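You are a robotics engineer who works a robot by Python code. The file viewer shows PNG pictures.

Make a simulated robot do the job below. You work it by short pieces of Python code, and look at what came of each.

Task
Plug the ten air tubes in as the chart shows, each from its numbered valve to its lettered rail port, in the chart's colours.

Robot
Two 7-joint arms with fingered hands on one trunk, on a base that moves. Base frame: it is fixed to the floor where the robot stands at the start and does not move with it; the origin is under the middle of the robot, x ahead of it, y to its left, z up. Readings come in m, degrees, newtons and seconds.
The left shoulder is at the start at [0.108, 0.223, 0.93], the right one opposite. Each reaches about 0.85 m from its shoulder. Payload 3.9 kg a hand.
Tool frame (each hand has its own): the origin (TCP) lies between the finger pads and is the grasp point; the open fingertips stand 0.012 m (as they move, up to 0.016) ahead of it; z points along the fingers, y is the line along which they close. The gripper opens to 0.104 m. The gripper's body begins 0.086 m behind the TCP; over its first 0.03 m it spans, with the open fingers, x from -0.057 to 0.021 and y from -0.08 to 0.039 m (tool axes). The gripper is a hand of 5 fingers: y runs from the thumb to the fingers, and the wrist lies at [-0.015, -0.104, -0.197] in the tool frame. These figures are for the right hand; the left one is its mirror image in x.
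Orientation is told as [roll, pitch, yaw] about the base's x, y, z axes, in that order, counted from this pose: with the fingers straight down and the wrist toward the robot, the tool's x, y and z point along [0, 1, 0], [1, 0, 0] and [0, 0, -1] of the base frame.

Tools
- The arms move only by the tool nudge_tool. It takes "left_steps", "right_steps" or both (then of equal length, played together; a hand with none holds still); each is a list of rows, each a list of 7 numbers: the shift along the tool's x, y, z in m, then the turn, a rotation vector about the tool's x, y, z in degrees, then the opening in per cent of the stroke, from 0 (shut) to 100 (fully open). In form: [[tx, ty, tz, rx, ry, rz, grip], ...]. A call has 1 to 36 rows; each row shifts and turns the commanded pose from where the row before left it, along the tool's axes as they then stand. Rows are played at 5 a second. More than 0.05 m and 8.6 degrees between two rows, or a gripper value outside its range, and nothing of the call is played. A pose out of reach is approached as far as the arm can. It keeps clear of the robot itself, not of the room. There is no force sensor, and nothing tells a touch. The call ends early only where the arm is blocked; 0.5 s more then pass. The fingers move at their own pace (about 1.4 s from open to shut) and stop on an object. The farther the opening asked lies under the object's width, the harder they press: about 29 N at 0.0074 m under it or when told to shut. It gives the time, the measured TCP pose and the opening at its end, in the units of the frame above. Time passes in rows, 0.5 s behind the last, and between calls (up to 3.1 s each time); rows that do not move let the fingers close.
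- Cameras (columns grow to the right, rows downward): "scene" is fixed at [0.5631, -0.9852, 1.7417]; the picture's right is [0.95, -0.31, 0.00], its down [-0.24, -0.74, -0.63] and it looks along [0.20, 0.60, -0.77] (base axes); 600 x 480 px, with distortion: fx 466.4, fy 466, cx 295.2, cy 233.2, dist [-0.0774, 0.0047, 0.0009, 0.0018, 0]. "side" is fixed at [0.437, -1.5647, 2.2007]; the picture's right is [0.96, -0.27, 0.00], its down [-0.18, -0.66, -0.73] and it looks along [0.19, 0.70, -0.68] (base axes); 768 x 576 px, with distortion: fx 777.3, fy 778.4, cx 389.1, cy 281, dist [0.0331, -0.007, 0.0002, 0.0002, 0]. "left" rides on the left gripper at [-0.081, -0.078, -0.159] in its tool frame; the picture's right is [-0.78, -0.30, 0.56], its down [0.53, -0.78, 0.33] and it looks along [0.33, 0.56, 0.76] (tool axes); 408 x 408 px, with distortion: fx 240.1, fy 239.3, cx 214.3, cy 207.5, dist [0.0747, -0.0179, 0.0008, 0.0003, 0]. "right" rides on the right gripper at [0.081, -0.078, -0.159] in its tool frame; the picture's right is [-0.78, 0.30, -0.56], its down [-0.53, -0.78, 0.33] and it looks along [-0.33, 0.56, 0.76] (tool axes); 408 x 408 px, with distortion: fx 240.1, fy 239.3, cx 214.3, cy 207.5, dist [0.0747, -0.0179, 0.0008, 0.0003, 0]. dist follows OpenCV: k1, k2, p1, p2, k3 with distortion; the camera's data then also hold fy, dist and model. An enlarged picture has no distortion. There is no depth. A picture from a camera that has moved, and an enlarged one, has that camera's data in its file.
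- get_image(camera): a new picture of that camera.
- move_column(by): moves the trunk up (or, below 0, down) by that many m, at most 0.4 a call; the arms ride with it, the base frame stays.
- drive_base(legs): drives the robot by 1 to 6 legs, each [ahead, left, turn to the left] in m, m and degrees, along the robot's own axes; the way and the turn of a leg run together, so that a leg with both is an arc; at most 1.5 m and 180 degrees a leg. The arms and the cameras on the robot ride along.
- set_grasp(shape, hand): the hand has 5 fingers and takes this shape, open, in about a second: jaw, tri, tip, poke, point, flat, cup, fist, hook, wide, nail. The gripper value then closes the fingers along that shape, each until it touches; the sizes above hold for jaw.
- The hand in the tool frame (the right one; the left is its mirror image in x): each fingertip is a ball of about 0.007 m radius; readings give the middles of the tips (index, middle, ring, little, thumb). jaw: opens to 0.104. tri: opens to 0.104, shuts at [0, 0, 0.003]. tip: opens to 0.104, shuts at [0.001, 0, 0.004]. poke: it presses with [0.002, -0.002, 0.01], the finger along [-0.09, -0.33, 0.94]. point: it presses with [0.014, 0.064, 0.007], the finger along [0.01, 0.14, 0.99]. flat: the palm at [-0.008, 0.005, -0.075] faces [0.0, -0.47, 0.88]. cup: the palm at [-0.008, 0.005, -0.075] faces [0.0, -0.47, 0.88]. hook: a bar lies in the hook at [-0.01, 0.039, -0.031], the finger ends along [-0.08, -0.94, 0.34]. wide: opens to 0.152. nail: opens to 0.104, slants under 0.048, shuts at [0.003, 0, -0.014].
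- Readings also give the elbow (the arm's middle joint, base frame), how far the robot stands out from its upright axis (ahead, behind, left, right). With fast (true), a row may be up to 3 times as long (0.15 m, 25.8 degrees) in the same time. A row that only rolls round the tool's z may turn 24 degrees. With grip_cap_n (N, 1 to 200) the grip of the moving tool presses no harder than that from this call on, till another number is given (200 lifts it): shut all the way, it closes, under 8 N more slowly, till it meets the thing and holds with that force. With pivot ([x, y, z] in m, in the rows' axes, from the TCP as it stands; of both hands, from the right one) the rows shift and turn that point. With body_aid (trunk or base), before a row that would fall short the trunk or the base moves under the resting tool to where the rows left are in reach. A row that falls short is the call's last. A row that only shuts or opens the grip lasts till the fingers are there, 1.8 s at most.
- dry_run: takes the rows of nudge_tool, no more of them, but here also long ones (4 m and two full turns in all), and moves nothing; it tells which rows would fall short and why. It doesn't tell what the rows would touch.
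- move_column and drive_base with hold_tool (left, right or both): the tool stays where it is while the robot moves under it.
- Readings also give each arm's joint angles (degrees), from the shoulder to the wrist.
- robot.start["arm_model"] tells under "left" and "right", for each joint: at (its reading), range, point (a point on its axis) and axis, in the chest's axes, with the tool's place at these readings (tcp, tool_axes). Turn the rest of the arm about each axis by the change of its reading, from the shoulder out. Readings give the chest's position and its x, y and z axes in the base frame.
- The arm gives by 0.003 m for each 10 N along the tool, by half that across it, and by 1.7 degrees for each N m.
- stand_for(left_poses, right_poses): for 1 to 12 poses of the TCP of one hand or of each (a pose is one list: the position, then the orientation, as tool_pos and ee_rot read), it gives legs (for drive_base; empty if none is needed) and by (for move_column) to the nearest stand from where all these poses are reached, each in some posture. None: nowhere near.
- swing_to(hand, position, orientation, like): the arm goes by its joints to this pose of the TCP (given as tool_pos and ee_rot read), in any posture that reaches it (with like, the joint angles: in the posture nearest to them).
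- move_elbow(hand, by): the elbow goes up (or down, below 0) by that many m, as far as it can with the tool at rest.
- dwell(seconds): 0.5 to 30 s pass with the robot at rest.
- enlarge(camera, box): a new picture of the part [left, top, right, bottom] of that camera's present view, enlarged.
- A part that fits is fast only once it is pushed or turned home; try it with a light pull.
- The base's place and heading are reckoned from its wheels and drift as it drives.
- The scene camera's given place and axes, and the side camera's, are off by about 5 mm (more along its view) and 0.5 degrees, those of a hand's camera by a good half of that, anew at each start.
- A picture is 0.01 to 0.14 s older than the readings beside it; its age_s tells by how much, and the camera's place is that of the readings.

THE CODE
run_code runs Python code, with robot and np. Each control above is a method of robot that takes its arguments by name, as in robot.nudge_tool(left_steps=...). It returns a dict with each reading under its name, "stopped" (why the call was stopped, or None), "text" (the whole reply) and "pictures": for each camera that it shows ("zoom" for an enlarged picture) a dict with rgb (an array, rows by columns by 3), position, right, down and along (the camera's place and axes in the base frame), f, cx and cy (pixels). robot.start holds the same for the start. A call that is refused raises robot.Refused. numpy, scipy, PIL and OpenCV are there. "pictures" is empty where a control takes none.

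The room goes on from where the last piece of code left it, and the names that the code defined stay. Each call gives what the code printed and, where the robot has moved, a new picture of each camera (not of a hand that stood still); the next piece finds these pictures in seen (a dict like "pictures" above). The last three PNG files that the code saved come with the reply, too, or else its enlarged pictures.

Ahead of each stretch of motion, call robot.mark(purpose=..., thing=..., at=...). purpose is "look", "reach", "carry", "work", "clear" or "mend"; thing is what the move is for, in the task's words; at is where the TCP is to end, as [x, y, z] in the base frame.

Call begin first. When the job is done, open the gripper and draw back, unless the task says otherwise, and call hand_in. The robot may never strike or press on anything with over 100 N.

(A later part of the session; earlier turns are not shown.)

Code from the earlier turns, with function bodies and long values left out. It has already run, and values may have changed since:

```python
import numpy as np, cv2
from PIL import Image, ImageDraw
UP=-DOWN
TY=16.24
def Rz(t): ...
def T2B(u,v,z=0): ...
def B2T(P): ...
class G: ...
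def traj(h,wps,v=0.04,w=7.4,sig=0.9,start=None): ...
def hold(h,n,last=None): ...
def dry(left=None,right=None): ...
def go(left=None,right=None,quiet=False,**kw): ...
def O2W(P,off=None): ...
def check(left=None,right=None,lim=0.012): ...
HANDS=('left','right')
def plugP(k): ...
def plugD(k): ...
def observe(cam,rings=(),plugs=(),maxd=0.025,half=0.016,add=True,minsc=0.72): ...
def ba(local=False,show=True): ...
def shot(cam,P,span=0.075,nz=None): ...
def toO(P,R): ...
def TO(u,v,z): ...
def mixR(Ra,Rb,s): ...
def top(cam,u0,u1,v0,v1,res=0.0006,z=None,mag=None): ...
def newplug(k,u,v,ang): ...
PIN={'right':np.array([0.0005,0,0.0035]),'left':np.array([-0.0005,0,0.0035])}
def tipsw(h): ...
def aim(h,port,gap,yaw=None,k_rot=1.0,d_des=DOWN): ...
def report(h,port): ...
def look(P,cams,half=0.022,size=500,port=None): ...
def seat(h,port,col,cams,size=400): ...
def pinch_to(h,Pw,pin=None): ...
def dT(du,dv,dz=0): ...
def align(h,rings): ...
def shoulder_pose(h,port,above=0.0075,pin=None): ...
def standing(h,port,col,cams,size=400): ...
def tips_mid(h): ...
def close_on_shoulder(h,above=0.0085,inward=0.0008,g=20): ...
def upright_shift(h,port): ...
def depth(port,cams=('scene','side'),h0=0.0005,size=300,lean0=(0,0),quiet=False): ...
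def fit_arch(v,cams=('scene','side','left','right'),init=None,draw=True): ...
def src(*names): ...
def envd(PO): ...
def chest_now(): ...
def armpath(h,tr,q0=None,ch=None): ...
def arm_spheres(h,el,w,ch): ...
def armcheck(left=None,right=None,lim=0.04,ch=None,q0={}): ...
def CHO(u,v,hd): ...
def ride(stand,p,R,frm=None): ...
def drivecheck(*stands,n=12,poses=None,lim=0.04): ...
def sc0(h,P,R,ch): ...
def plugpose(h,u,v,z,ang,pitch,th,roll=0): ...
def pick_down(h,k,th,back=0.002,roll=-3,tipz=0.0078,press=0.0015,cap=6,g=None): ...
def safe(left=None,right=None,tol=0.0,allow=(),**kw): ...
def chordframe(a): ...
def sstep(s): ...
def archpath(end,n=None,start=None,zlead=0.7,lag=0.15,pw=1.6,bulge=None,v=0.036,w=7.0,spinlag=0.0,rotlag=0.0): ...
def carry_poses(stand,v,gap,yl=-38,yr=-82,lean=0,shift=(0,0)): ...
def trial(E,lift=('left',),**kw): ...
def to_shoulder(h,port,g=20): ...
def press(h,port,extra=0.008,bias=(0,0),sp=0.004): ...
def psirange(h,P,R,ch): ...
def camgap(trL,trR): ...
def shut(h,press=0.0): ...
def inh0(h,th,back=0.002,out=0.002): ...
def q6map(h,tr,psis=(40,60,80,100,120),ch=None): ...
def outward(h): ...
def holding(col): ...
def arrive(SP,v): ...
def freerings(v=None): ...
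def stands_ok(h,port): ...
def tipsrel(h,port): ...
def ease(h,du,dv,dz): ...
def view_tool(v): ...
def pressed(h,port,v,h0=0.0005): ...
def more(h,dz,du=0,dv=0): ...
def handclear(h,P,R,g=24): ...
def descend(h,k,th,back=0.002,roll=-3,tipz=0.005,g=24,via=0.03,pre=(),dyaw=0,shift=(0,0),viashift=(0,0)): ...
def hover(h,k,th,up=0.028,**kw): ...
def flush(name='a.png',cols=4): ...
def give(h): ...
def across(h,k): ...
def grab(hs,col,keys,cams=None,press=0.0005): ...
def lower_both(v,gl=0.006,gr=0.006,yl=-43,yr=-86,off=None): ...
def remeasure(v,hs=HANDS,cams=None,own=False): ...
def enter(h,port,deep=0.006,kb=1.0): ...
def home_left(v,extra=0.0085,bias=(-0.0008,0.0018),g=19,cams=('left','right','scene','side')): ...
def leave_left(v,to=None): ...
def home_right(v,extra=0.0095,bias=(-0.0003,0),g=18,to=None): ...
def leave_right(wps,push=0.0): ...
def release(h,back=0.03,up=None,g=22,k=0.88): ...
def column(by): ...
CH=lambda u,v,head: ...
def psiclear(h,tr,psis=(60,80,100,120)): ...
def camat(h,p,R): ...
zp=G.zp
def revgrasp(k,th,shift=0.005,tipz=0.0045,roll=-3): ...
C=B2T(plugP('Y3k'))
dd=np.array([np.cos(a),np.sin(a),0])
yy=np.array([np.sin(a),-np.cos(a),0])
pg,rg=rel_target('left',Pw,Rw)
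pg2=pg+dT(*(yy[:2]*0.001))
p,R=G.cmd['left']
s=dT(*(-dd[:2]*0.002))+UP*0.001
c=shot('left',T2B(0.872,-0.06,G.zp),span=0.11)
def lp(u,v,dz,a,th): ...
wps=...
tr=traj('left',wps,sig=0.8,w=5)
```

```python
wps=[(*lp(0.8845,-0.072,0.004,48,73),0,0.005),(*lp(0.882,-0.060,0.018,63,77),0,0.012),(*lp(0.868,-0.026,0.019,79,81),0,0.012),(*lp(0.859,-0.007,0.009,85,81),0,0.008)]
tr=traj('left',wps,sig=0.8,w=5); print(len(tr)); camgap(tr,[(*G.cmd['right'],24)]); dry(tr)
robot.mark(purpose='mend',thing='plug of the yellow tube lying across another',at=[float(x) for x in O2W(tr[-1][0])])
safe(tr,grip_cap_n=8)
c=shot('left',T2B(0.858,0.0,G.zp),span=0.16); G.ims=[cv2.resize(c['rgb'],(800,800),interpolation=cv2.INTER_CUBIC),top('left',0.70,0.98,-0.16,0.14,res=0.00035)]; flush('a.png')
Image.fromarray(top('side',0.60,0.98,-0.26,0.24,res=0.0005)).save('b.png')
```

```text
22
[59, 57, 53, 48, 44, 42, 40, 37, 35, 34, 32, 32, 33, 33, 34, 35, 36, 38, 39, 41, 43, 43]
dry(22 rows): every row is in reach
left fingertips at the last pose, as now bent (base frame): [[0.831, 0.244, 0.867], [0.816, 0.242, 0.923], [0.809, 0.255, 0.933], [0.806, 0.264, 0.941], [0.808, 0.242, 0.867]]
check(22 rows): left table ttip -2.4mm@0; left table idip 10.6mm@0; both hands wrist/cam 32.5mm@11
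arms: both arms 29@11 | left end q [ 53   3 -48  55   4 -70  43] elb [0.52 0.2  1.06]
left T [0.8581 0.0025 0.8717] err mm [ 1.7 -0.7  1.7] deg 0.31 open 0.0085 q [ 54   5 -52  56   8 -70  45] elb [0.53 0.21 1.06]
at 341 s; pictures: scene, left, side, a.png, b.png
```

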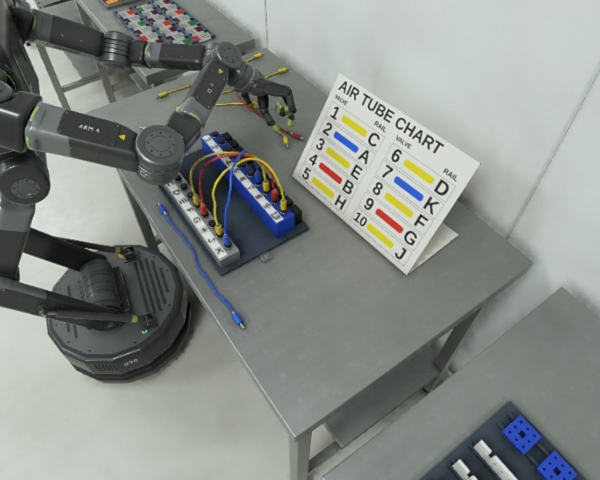

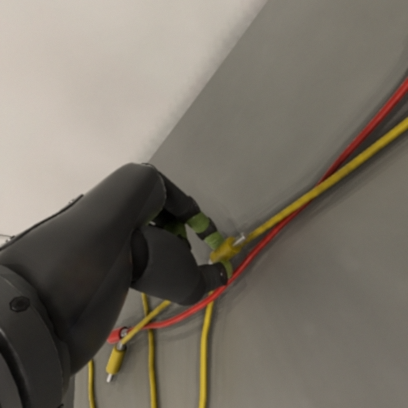

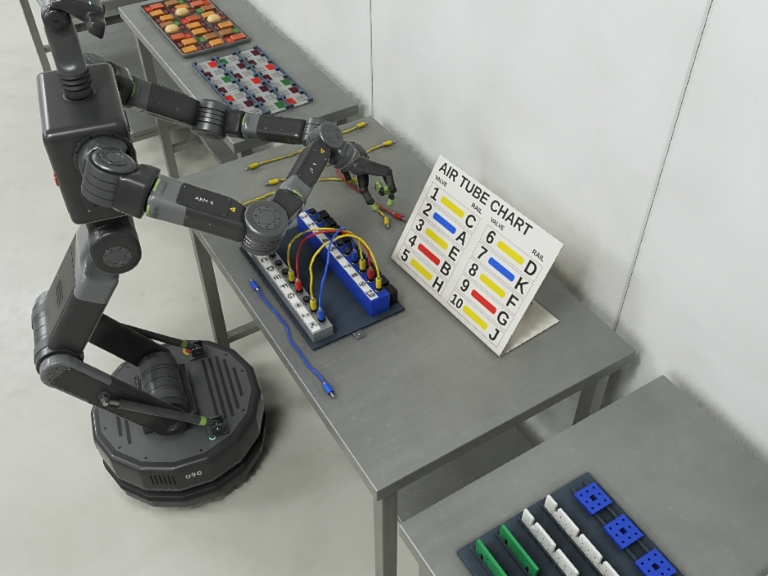

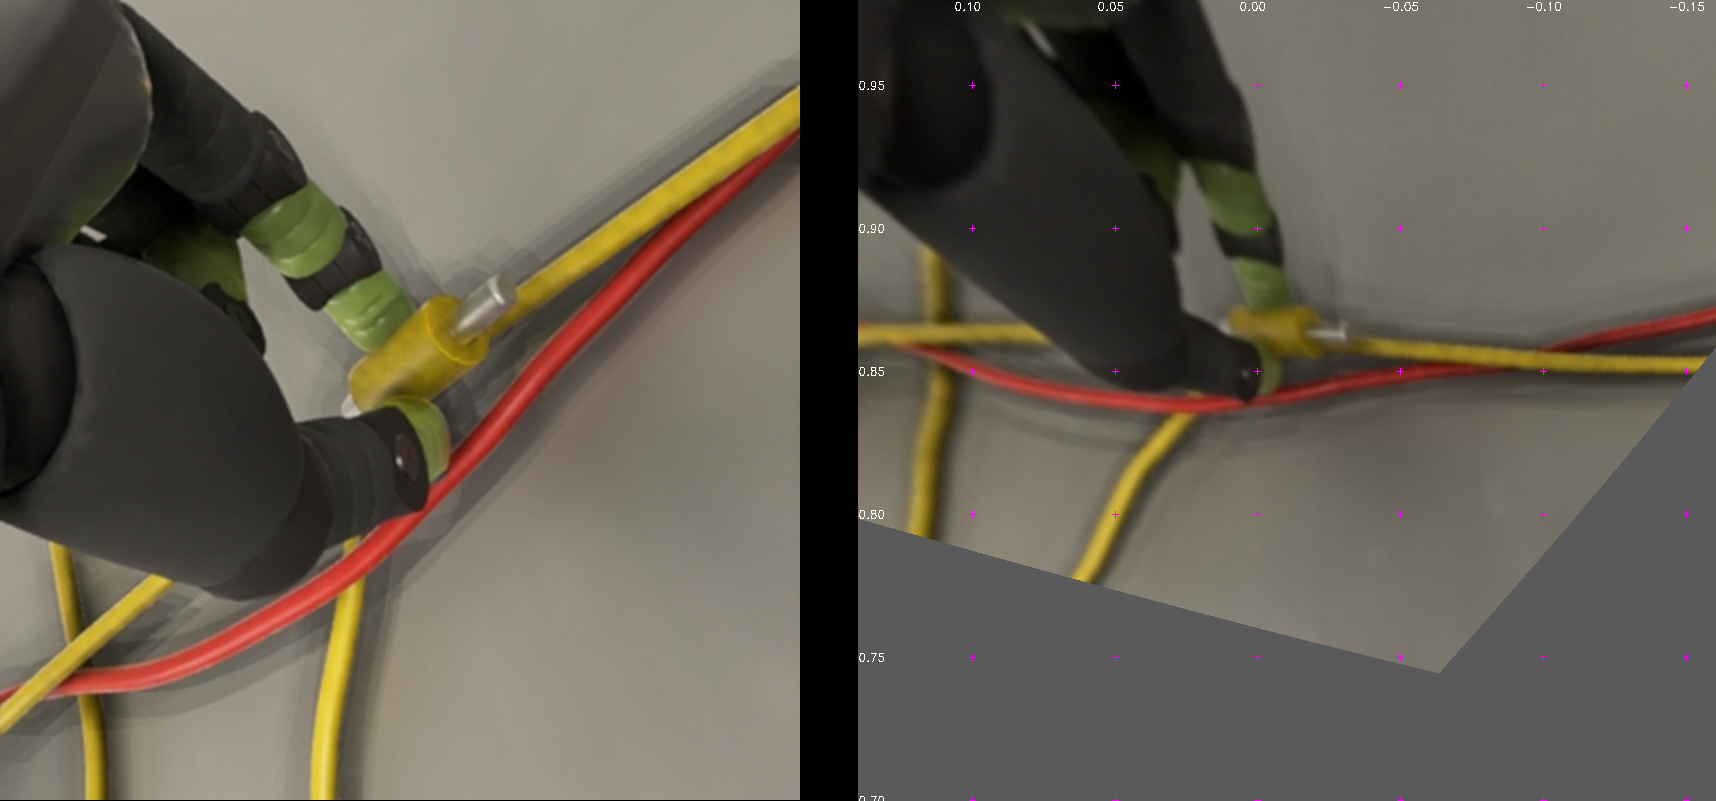

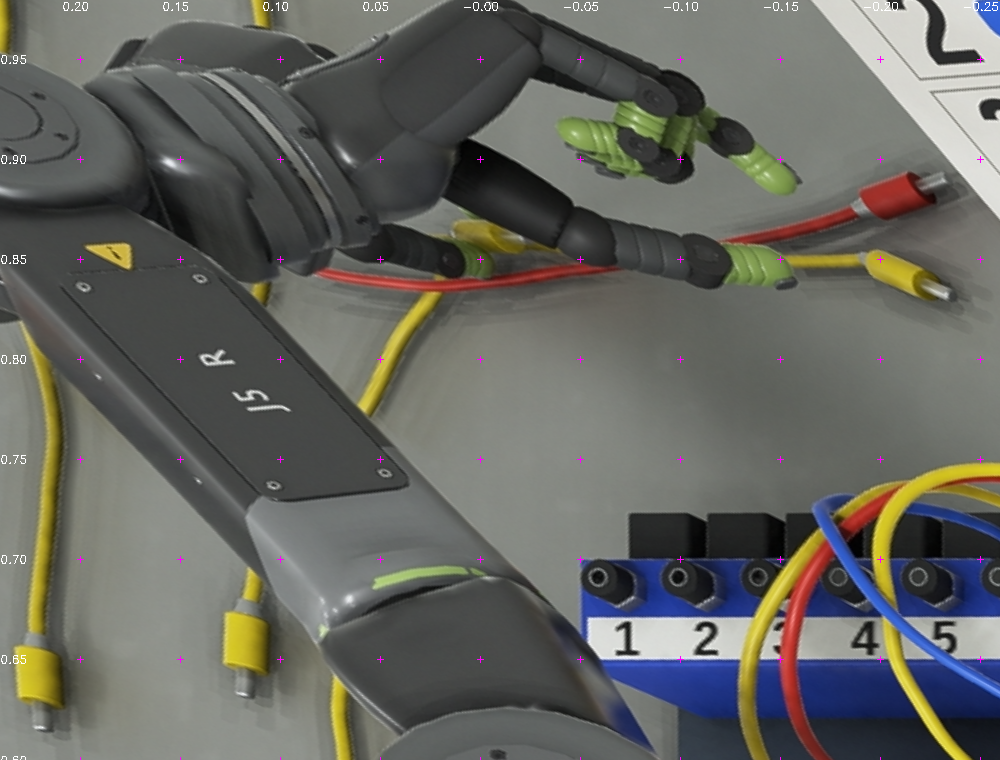

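```python
tr=traj('left',[(*lp(0.845,-0.001,0.0065,83,81),0,0.005)],sig=0.6,w=5); print(len(tr))
safe(tr,grip_cap_n=8)
c=shot('left',T2B(0.85,0.0,G.zp),span=0.16); G.ims=[cv2.resize(c['rgb'],(800,800),interpolation=cv2.INTER_CUBIC),top('side',0.76,0.94,-0.10,0.12,res=0.00023)]; flush('a.png')
```

```text
5
check(5 rows): left table ttip 6.4mm@4; both hands wrist/cam 43.9mm@0
arms: both arms 40@0 | left end q [ 52   7 -51  62   7 -71  44] elb [0.52 0.22 1.05]
left T [0.8431 0.0104 0.8679] err mm [0.2 1.  0.4] deg 0.28 open 0.0085 q [ 52   7 -52  63   8 -72  45] elb [0.52 0.23 1.05]
at 342 s; pictures: scene, left, side, a.png
```

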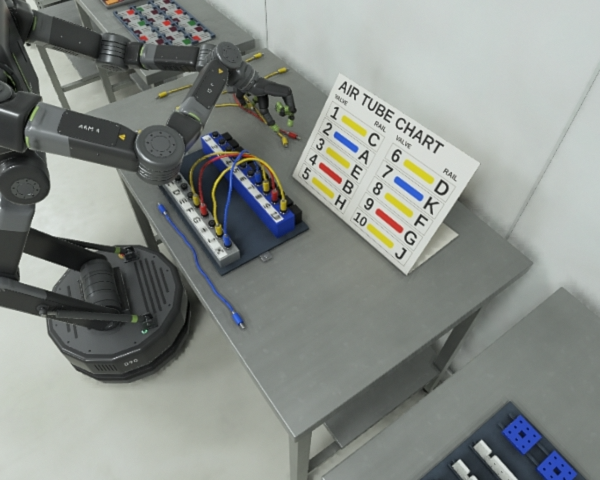

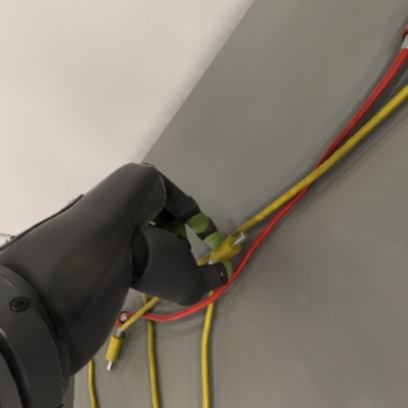

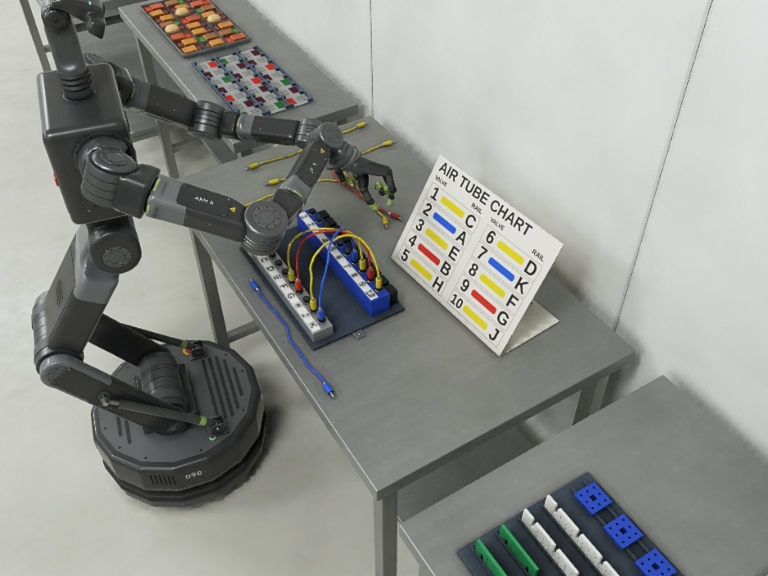

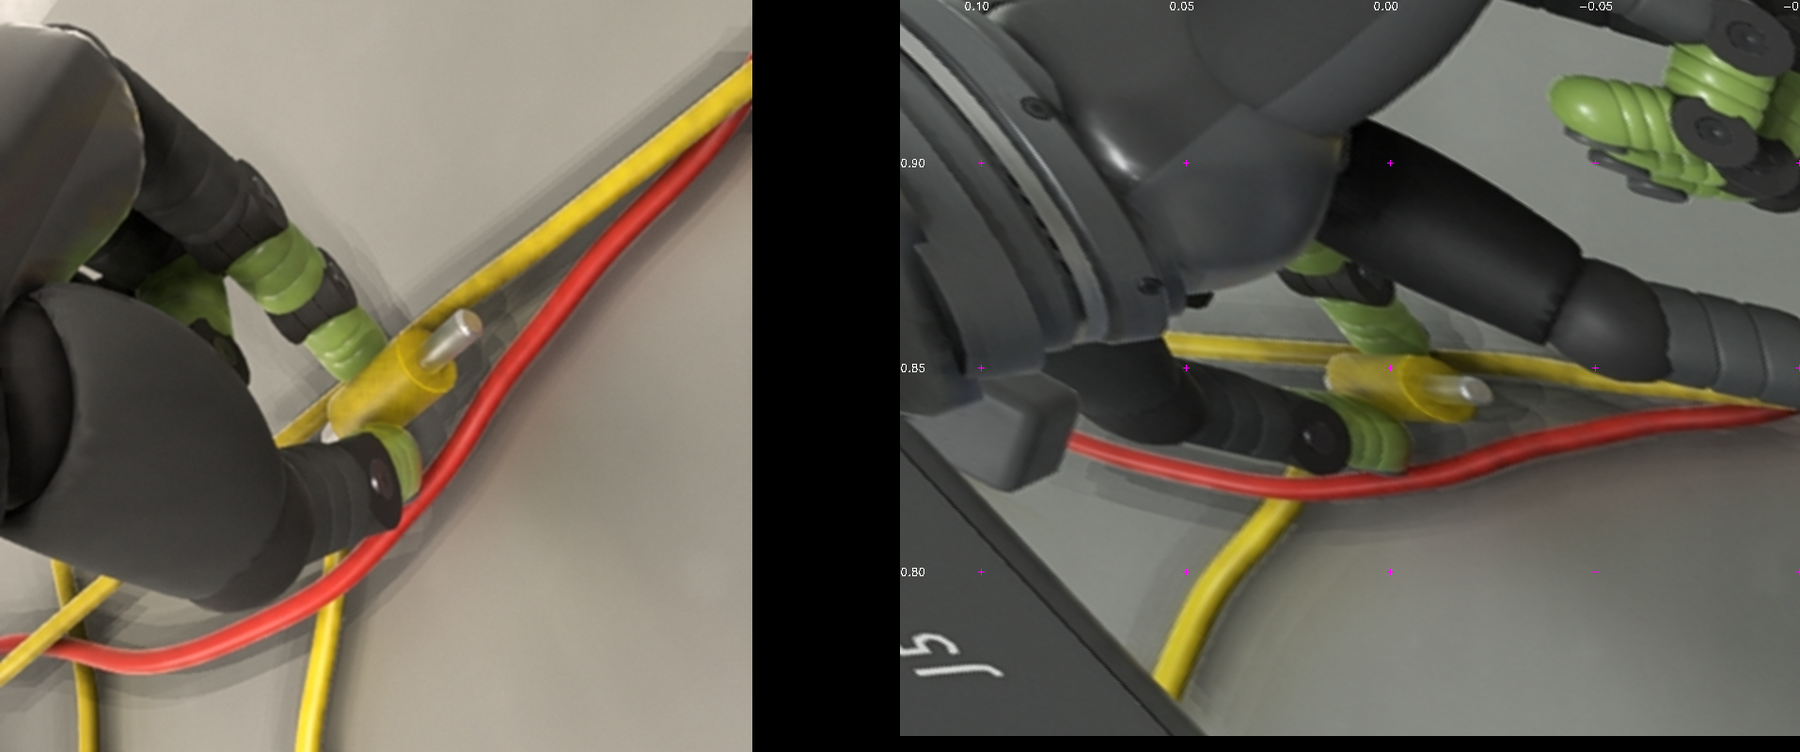

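```python
G.ims=[top('left',0.76,0.94,0.05,0.25,res=0.0003),top('right',0.76,0.94,-0.28,-0.08,res=0.0003),top('side',0.76,0.94,-0.28,-0.08,res=0.0003)]; flush('a.png',3)
```

```text
at 342 s; pictures: a.png
```

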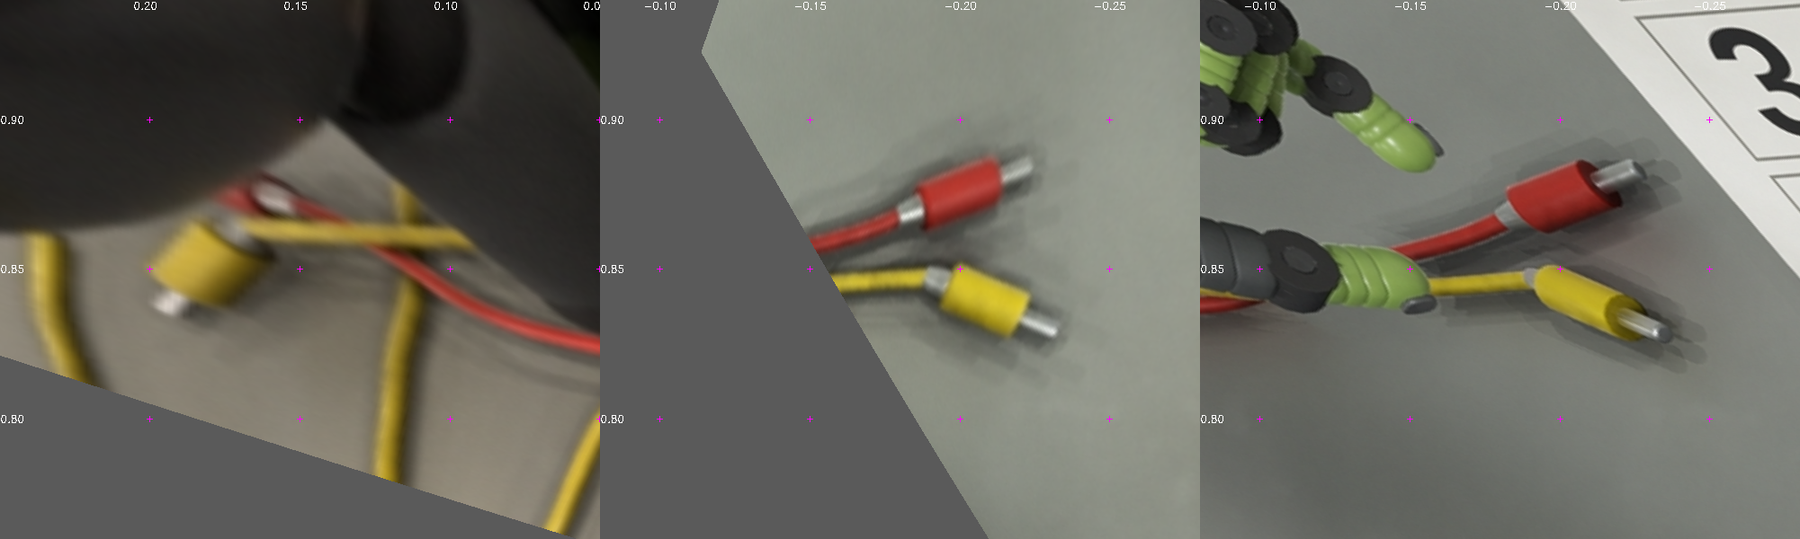

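```python
ch=chest_now(); chW=(O2W(ch[0]),Rz(G.off[2])@ch[1])
for a in (115,125,132,140):
    print(a,[(th,round(float(psirange('left',*plugpose('left',0.852,0.18,zp,a,0,th),chW)[0]),2)) for th in (55,60,65,70,75)])
for a in (-100,-106,-112):
    print(a,[(th,round(float(psirange('right',*plugpose('right',0.839,-0.208,zp,a,0,th),chW)[0]),2)) for th in (55,60,63,66,70,75)])
for st in [(0.225,0.03,-10),(0.23,0.02,-8),(0.23,0.0,-12)]:
    print(st,[round(float(psirange('left',*plugpose('left',0.852,0.18,zp,a,0,62),CH(*st))[0]),2) for a in (125,132,140)],[round(float(psirange('right',*plugpose('right',0.839,-0.208,zp,a,0,63),CH(*st))[0]),2) for a in (-100,-106,-112)])
```

```text
115 [(55, 1.6), (60, 2.19), (65, 2.37), (70, 2.56), (75, 2.63)]
125 [(55, -9.0), (60, 1.03), (65, 1.87), (70, 2.3), (75, 2.47)]
132 [(55, -9.0), (60, -9.0), (65, 1.03), (70, 1.91), (75, 2.29)]
140 [(55, -9.0), (60, -9.0), (65, -9.0), (70, 1.03), (75, 1.95)]
-100 [(55, 1.05), (60, 1.36), (63, 1.52), (66, 1.67), (70, 1.85), (75, 2.05)]
-106 [(55, -9.0), (60, 0.7), (63, 1.14), (66, 1.39), (70, 1.62), (75, 1.87)]
-112 [(55, -9.0), (60, -9.0), (63, -9.0), (66, 0.66), (70, 1.28), (75, 1.66)]
(0.225, 0.03, -10) [1.96, 1.15, -9.0] [1.91, 1.67, 1.37]
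(0.23, 0.02, -8) [1.98, 1.17, -9.0] [2.07, 1.9, 1.65]
(0.23, 0.0, -12) [1.96, 1.93, 1.39] [1.49, 1.21, 0.84]
at 342 s; pictures: none, as the robot has not moved
```

```python
p,R=G.cmd['left']
Ph,Rh=lp(0.848,0.176,0.05,122,64)
tr=[(p,R,19)]+traj('left',[(p+UP*0.022,R,19,0.012),(p+UP*0.05+dT(0,0.04),mixR(R,Rh,0.25),24),(Ph,Rh,24)],start=(p,R,19),sig=0.9)
print(len(tr)); dry(tr)
robot.mark(purpose='reach',thing='yellow air tube',at=[float(x) for x in T2B(0.852,0.18,G.zp)])
safe(tr,grip_cap_n=8)
G.ims=[top('left',0.74,0.94,-0.05,0.25,res=0.0003),top('right',0.74,0.94,-0.28,-0.08,res=0.0003)]; flush('a.png',3)
Image.fromarray(top('side',0.72,0.94,-0.26,0.14,res=0.0003)).save('b.png')
```

```text
12
dry(12 rows): every row is in reach
left fingertips at the last pose, as now bent (base frame): [[0.767, 0.421, 0.907], [0.769, 0.399, 0.964], [0.758, 0.405, 0.977], [0.751, 0.408, 0.987], [0.749, 0.404, 0.908]]
check(12 rows): left table ttip 6.3mm@0; both hands cam/cam 26.9mm@4
arms: both arms 27@4 | left end q [  58    9  -46   52   -5 -100   56] elb [0.55 0.23 1.08]
left T [0.8454 0.1844 0.9125] err mm [ 1.2 -0.8  1.7] deg 0.25 open 0.0255 q [  59   11  -51   53    0 -100   58] elb [0.54 0.25 1.09]
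at 346 s; pictures: scene, left, side, a.png, b.png
```

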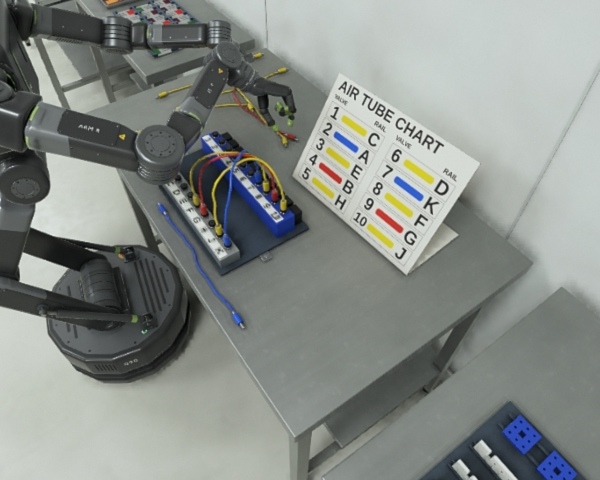

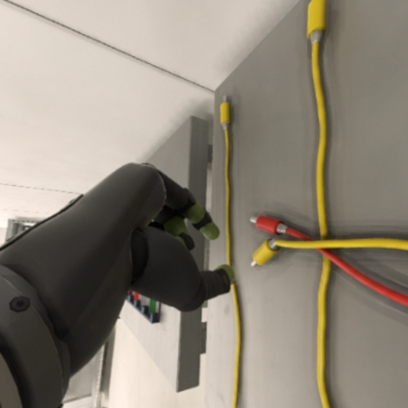

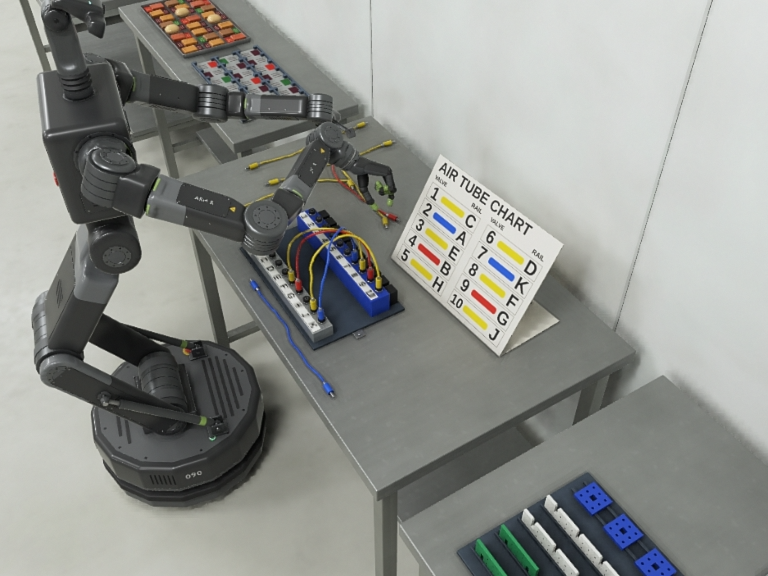

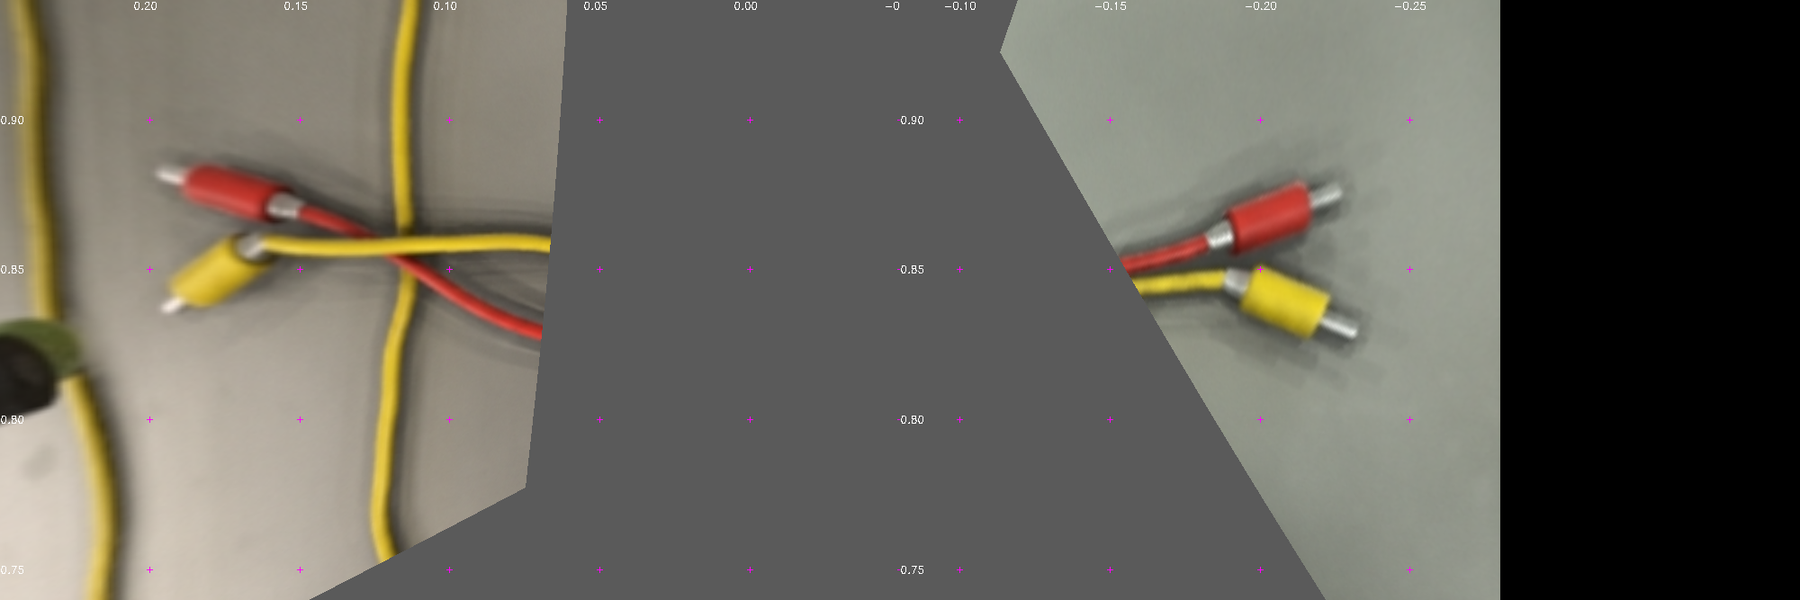

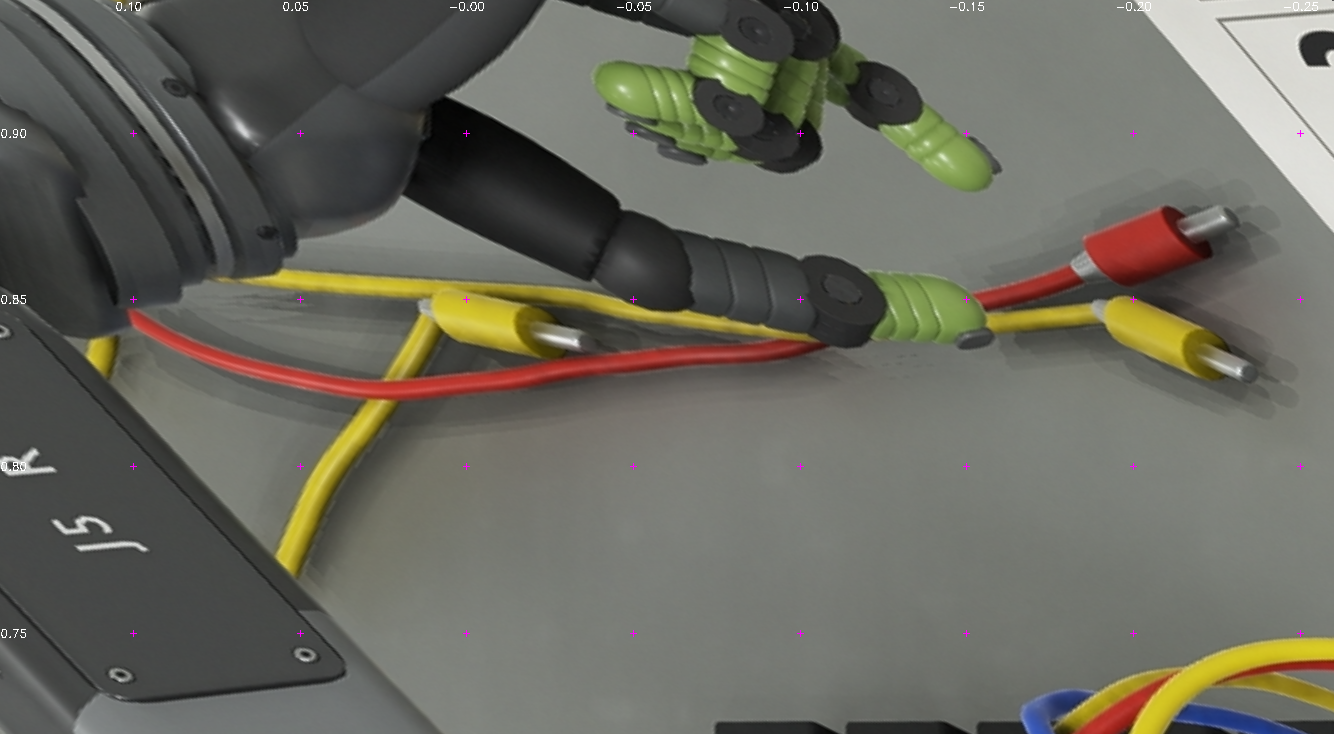

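```python
G.ims=[]
newplug('Y5r4',0.839,-0.208,-112); newplug('Y5l4',0.849,0.177,125); newplug('R1r4',0.868,-0.203,-70); newplug('R1l4',0.876,0.174,77)
observe('left',plugs=['Y5l4','R1l4'],maxd=0.012); observe('right',plugs=['Y5r4','R1r4'],maxd=0.012)
for cam in ('scene','side'): observe(cam,plugs=['Y5r4','R1r4'],maxd=0.012)
ba(local=True); flush('a.png',4)
for k in ('Y5r4','Y5l4','R1r4','R1l4'): print(k,B2T(plugP(k)).round(4),round(np.degrees(G.PL[k][2])-TY,1))
trL,PL_=descend('left','Y5l4',61,g=22,via=0.03,dyaw=-3,back=0.001,tipz=0.0045)
trR,PR_=descend('right','Y5r4',66,g=22,via=0.04,dyaw=5,back=0.001,tipz=0.0045,pre=[(TO(0.815,-0.235,0.95),0.6)])
camgap(trL,trR); check(trL,trR); armcheck(trL,trR); dry(trL,trR)
```

```text
left Y5l4(2.1,-2.4,0.6deg) rim 0.70 R1l4(0.5,-5.4,-3.7deg) rim 0.80
right Y5r4(0.3,0.3,-1.1deg) rim 0.94 R1r4(-1.6,0.5,0.2deg) rim 0.85
scene Y5r4(0.3,-2.5,-0.8deg) rim 0.74 R1r4(-1.6,-1.2,-0.0deg) rim 0.35 REJECTED
side Y5r4(0.3,-2.4,-0.9deg) rim 0.75 R1r4(-1.6,-1.3,-0.3deg) rim 0.51
off [  2.1 -10.5] -0.42 rms 0.21
 nz left [0.1 0.  0.1] [ 0.    0.01 -0.  ]
 nz right [-0.2  0.   0.1] [-0.   -0.01 -0.02]
Y5r4 [ 0.8388 -0.2099  0.8575] -113.2
Y5l4 [0.8491 0.1718 0.8575] 126.2
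R1r4 [ 0.8661 -0.2041  0.8575] -69.4
R1l4 [0.8738 0.1668 0.8575] 73.8
[106, 69, 32, 8, 5, 10, 15, 17, 18]
check(9 rows): left table ttip -4.2mm@5; both hands wrist/cam 5.1mm@4; left table idip 8.1mm@5; right table ttip -1.3mm@8; right table idip 11.5mm@8
arms: right arches 37@1; both arms 1@4 | left end q [ 60   4 -54  34  -1 -91  62] elb [0.55 0.19 1.09] | right end q [ 65  -3 -73  33  15 -68  50] elb [ 0.48 -0.22  1.11]
dry(9 rows): every row is in reach
left fingertips at the last pose, as now bent (base frame): [[0.774, 0.429, 0.855], [0.771, 0.398, 0.902], [0.76, 0.402, 0.918], [0.754, 0.405, 0.928], [0.749, 0.398, 0.853]]
right fingertips at the last pose, as now bent (base frame): [[0.879, 0.046, 0.857], [0.854, 0.059, 0.906], [0.85, 0.048, 0.919], [0.848, 0.041, 0.93], [0.84, 0.048, 0.856]]
at 346 s; pictures: scene, side, a.png
```

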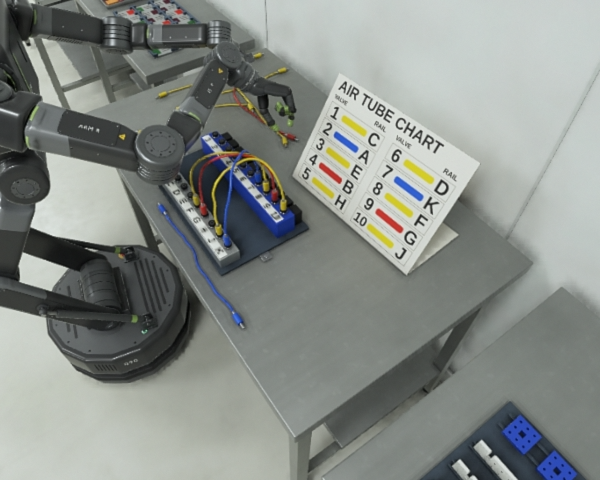

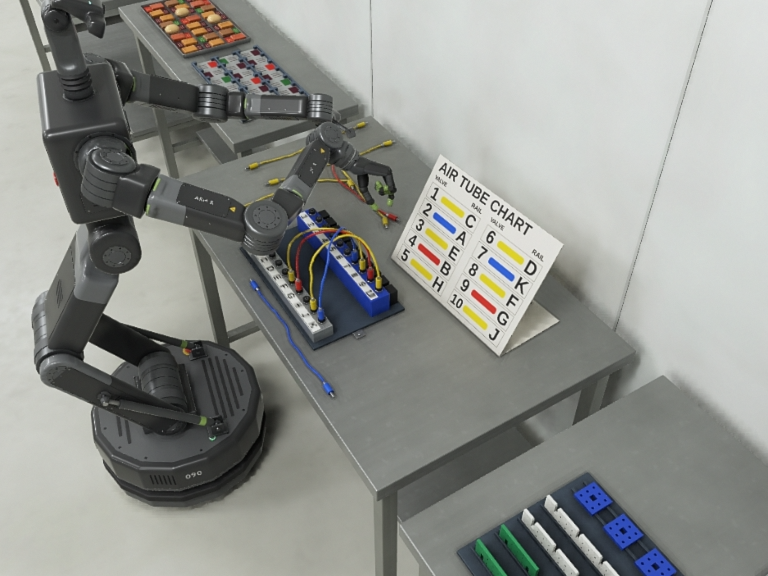

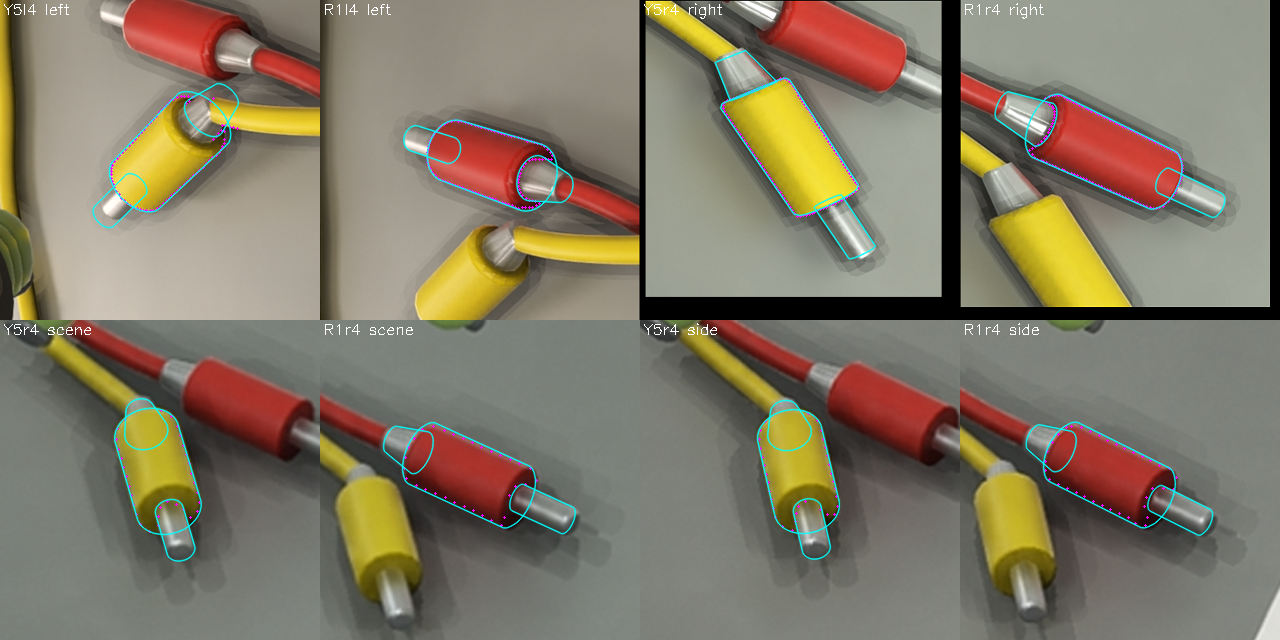

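```python
trL,PL_=descend('left','Y5l4',62,g=22,via=0.03,dyaw=-3,back=0.000,tipz=0.005)
trR,PR_=descend('right','Y5r4',66,g=22,via=0.028,dyaw=5,back=0.000,tipz=0.0045,pre=[(TO(0.812,-0.252,0.935),0.75)],viashift=(-0.002,-0.008))
trL=hold('left',2)+trL if False else trL
print(len(trL),len(trR)); camgap(trL,trR); check(trL,trR); armcheck(trL,trR); o=dry(trL,trR)
for h,k,Pw in (('left','R1l4',PL_),('right','R1r4',PR_)):
    tr={'left':trL,'right':trR}[h]; Rw=Rz(G.off[2])@tr[-1][1]; q=Pw+Rw@PIN[h]+Rw[:,1]*0.019; e=q-plugP(k); d=plugD(k); s=np.clip(e@d,-0.012,0.012); print(h,'index to red sleeve',(np.linalg.norm((e-s*d)[:2])-0.014)*1000)
```

```text
6 9
[109, 83, 54, 30, 18, 18, 20, 22, 23]
check(9 rows): left table ttip -3.8mm@5; both hands wrist/cam 18.2mm@5; left table idip 8.7mm@5; right table ttip -1.3mm@8; right table idip 11.5mm@8
arms: right arches 33@1; both arms 15@5 | left end q [ 59   5 -54  37   0 -92  62] elb [0.54 0.2  1.09] | right end q [ 65  -3 -73  34  15 -68  50] elb [ 0.48 -0.22  1.11]
dry(9 rows): every row is in reach
left fingertips at the last pose, as now bent (base frame): [[0.773, 0.429, 0.855], [0.769, 0.399, 0.903], [0.759, 0.403, 0.918], [0.752, 0.406, 0.929], [0.748, 0.399, 0.854]]
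right fingertips at the last pose, as now bent (base frame): [[0.879, 0.045, 0.857], [0.854, 0.058, 0.906], [0.85, 0.047, 0.92], [0.848, 0.04, 0.93], [0.84, 0.047, 0.856]]
left index to red sleeve -1.2668556701461824
right index to red sleeve -1.27073432968639
at 346 s; pictures: scene, side
```

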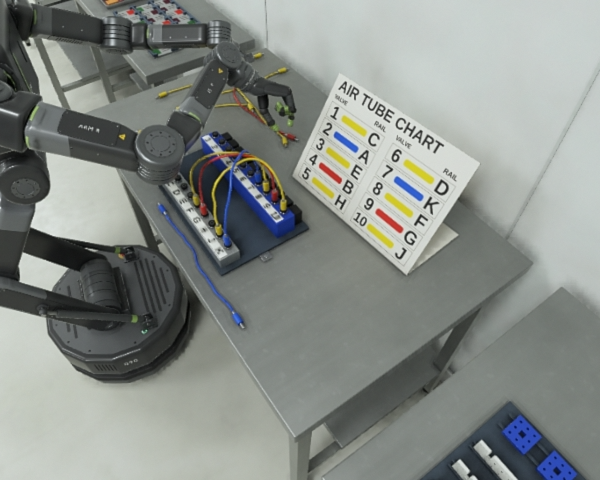

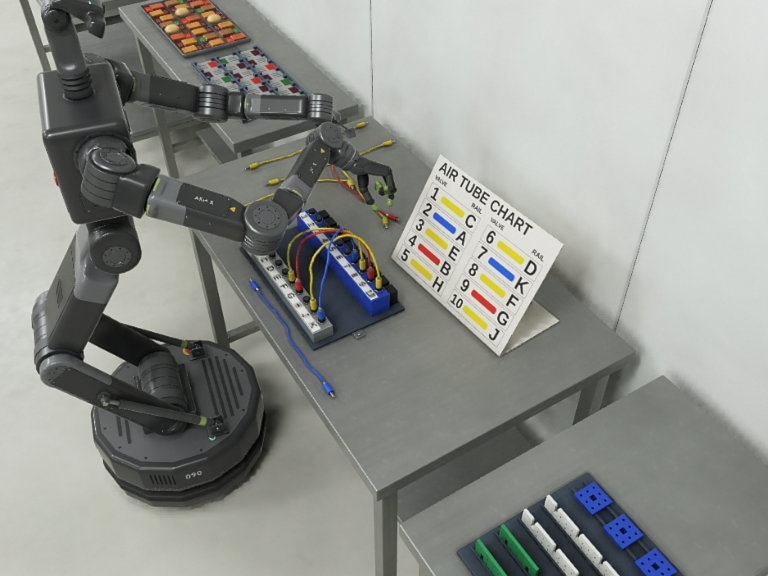

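```python
trL,PL_=descend('left','Y5l4',62,g=22,via=0.03,dyaw=-3,back=0.000,tipz=0.005,shift=(-0.0013,-0.0008))
trR,PR_=descend('right','Y5r4',66,g=22,via=0.028,dyaw=5,back=0.000,tipz=0.0045,pre=[(TO(0.812,-0.252,0.935),0.75)],viashift=(-0.001,-0.007),shift=(-0.0014,0.0005))
robot.mark(purpose='reach',thing='yellow air tube',at=[float(x) for x in PR_])
safe(trL,trR,grip_cap_n=8)
G.ims=[]
for h,k in (('left','Y5l4'),('right','Y5r4')):
    print(h,'give %.1f across %.1f'%(give(h)*1000,across(h,k)*1000),[round((t[2]-G.zt)*1000,1) for t in tipsw(h)],'along',[round((t-plugP(k))@plugD(k)*1000,1) for t in tipsw(h)])
    c=shot(h,plugP(k),span=0.08); G.ims.append(cv2.resize(c['rgb'],(600,600),interpolation=cv2.INTER_CUBIC))
flush('a.png')
```

```text
check(9 rows): left table ttip -3.8mm@5; both hands wrist/cam 16.8mm@5; left table idip 8.7mm@5; right table ttip -1.3mm@8; right table idip 11.5mm@8
arms: right arches 33@1; both arms 13@4 | left end q [ 59   5 -54  38   0 -92  62] elb [0.54 0.2  1.08] | right end q [ 65  -2 -73  35  15 -69  50] elb [ 0.48 -0.22  1.11]
left T [0.8469 0.1836 0.8615] err mm [2.  0.6 4.3] deg 0.31 open 0.0231 q [ 59   6 -52  39  -2 -92  61] elb [0.54 0.21 1.08]
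right T [ 0.8391 -0.1941  0.8618] err mm [1.8 1.2 2. ] deg 0.43 open 0.0212 q [ 65  -2 -74  35  15 -69  50] elb [ 0.48 -0.21  1.11]
left give 4.3 across 0.4 [np.float64(8.8), np.float64(6.9)] along [np.float64(0.2), np.float64(2.5)]
right give 2.0 across 1.6 [np.float64(8.8), np.float64(8.1)] along [np.float64(-2.9), np.float64(1.8)]
at 348 s; pictures: scene, right, left, side, a.png
```

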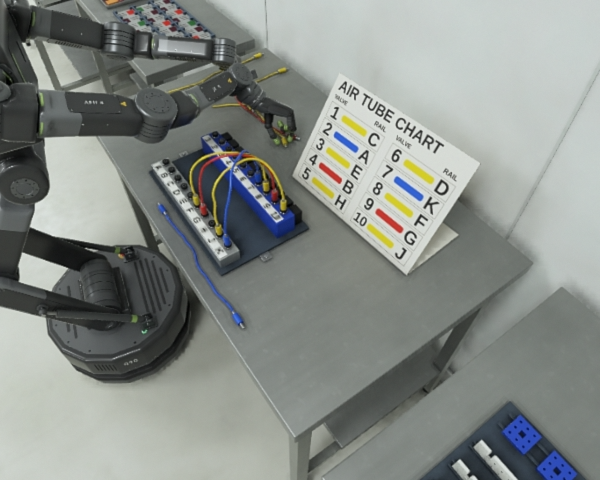

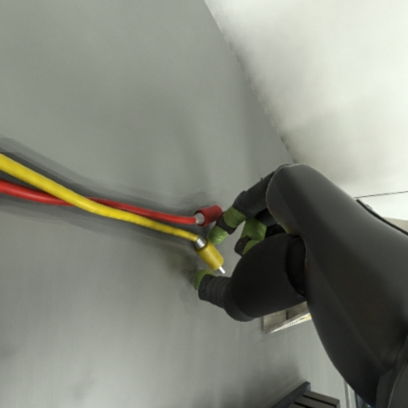

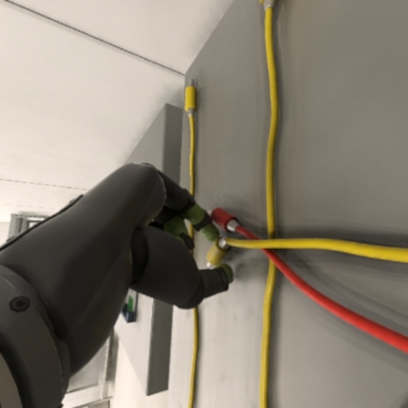

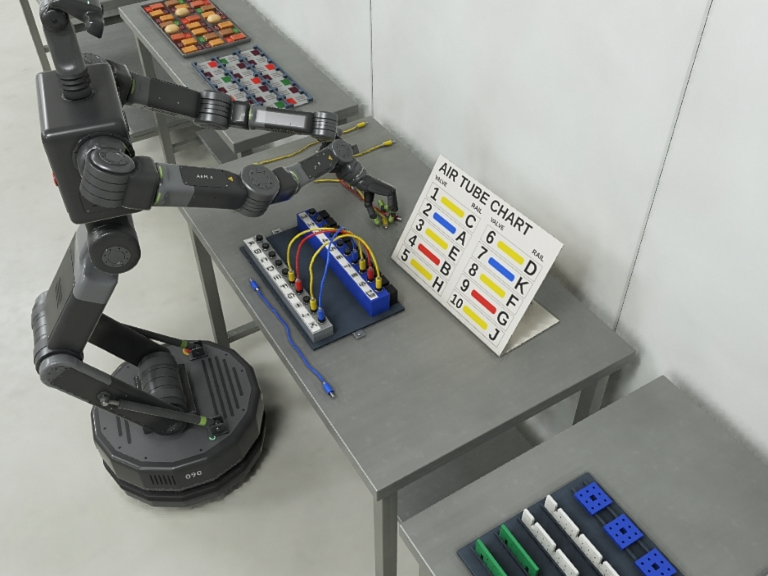

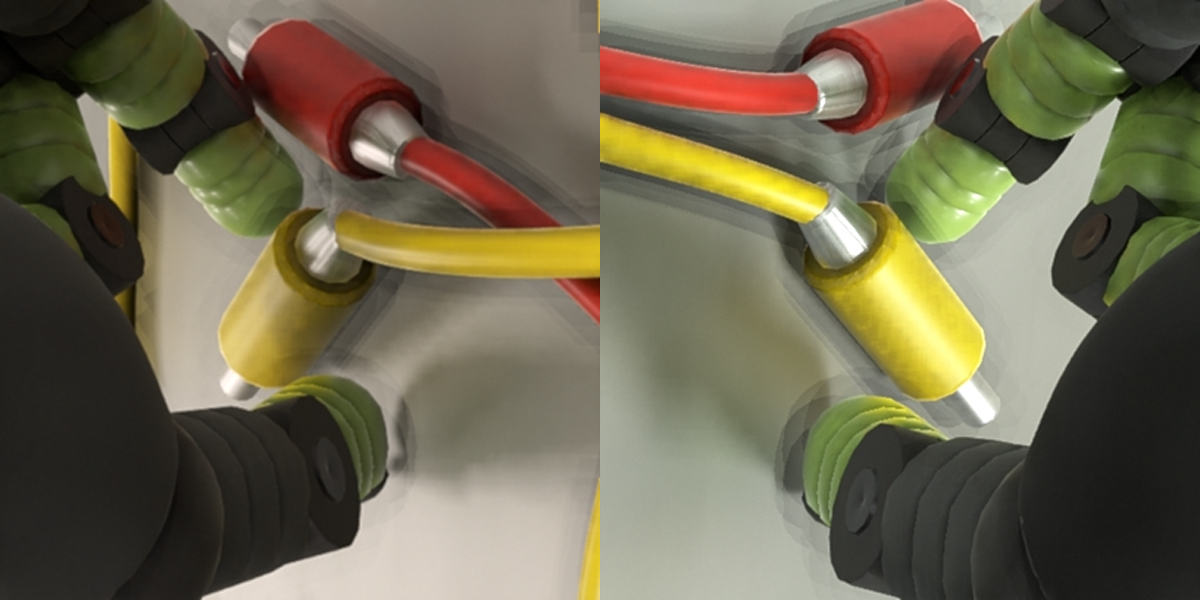

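```python
G.ims=[]
ok=grab(HANDS,'Y',{'left':'Y5l4','right':'Y5r4'},cams={'left':('left',),'right':('right','scene','side')}); print(ok,[outward(h) for h in HANDS]); flush('a.png')
```

```text
left give 4.3 across 0.4 tips [np.float64(8.8), np.float64(6.9)]
right give 2.0 across 1.6 tips [np.float64(8.8), np.float64(8.1)]
left T [0.8471 0.183  0.8626] err mm [2.4 0.1 5.8] deg 0.35 open 0.0067 q [ 59   6 -52  39  -2 -92  62] elb [0.54 0.22 1.08]
right T [ 0.8395 -0.1935  0.8623] err mm [2.  1.9 3. ] deg 0.42 open 0.0047 q [ 66  -2 -77  36  18 -68  51] elb [ 0.48 -0.22  1.11]
left in hand [-1.4 -0.6  3.6] theta 64.3 side -6.3 dirT [-0.638  0.77   0.026] sd [0.9 1.6 1.1 1.5 1.4] shift [[0.1, 0.0]] [155]
  plug against the tips: outward 1.5, along -2.3, across 1.6 mm
right in hand [-1.1 -3.5  6.4] theta 65.9 side -0.0 dirT [-0.304 -0.953  0.003] sd [0.5 0.7 0.6 1.  1. ] shift [[0.1, -0.0], [0.1, -0.5], [0.2, -0.3]] [177, 49, 51]
  plug against the tips: outward 1.7, along 1.4, across -0.6 mm
True [np.float64(0.001547414380633247), np.float64(0.0016552212272161605)]
at 350 s; pictures: scene, right, left, side, a.png
```

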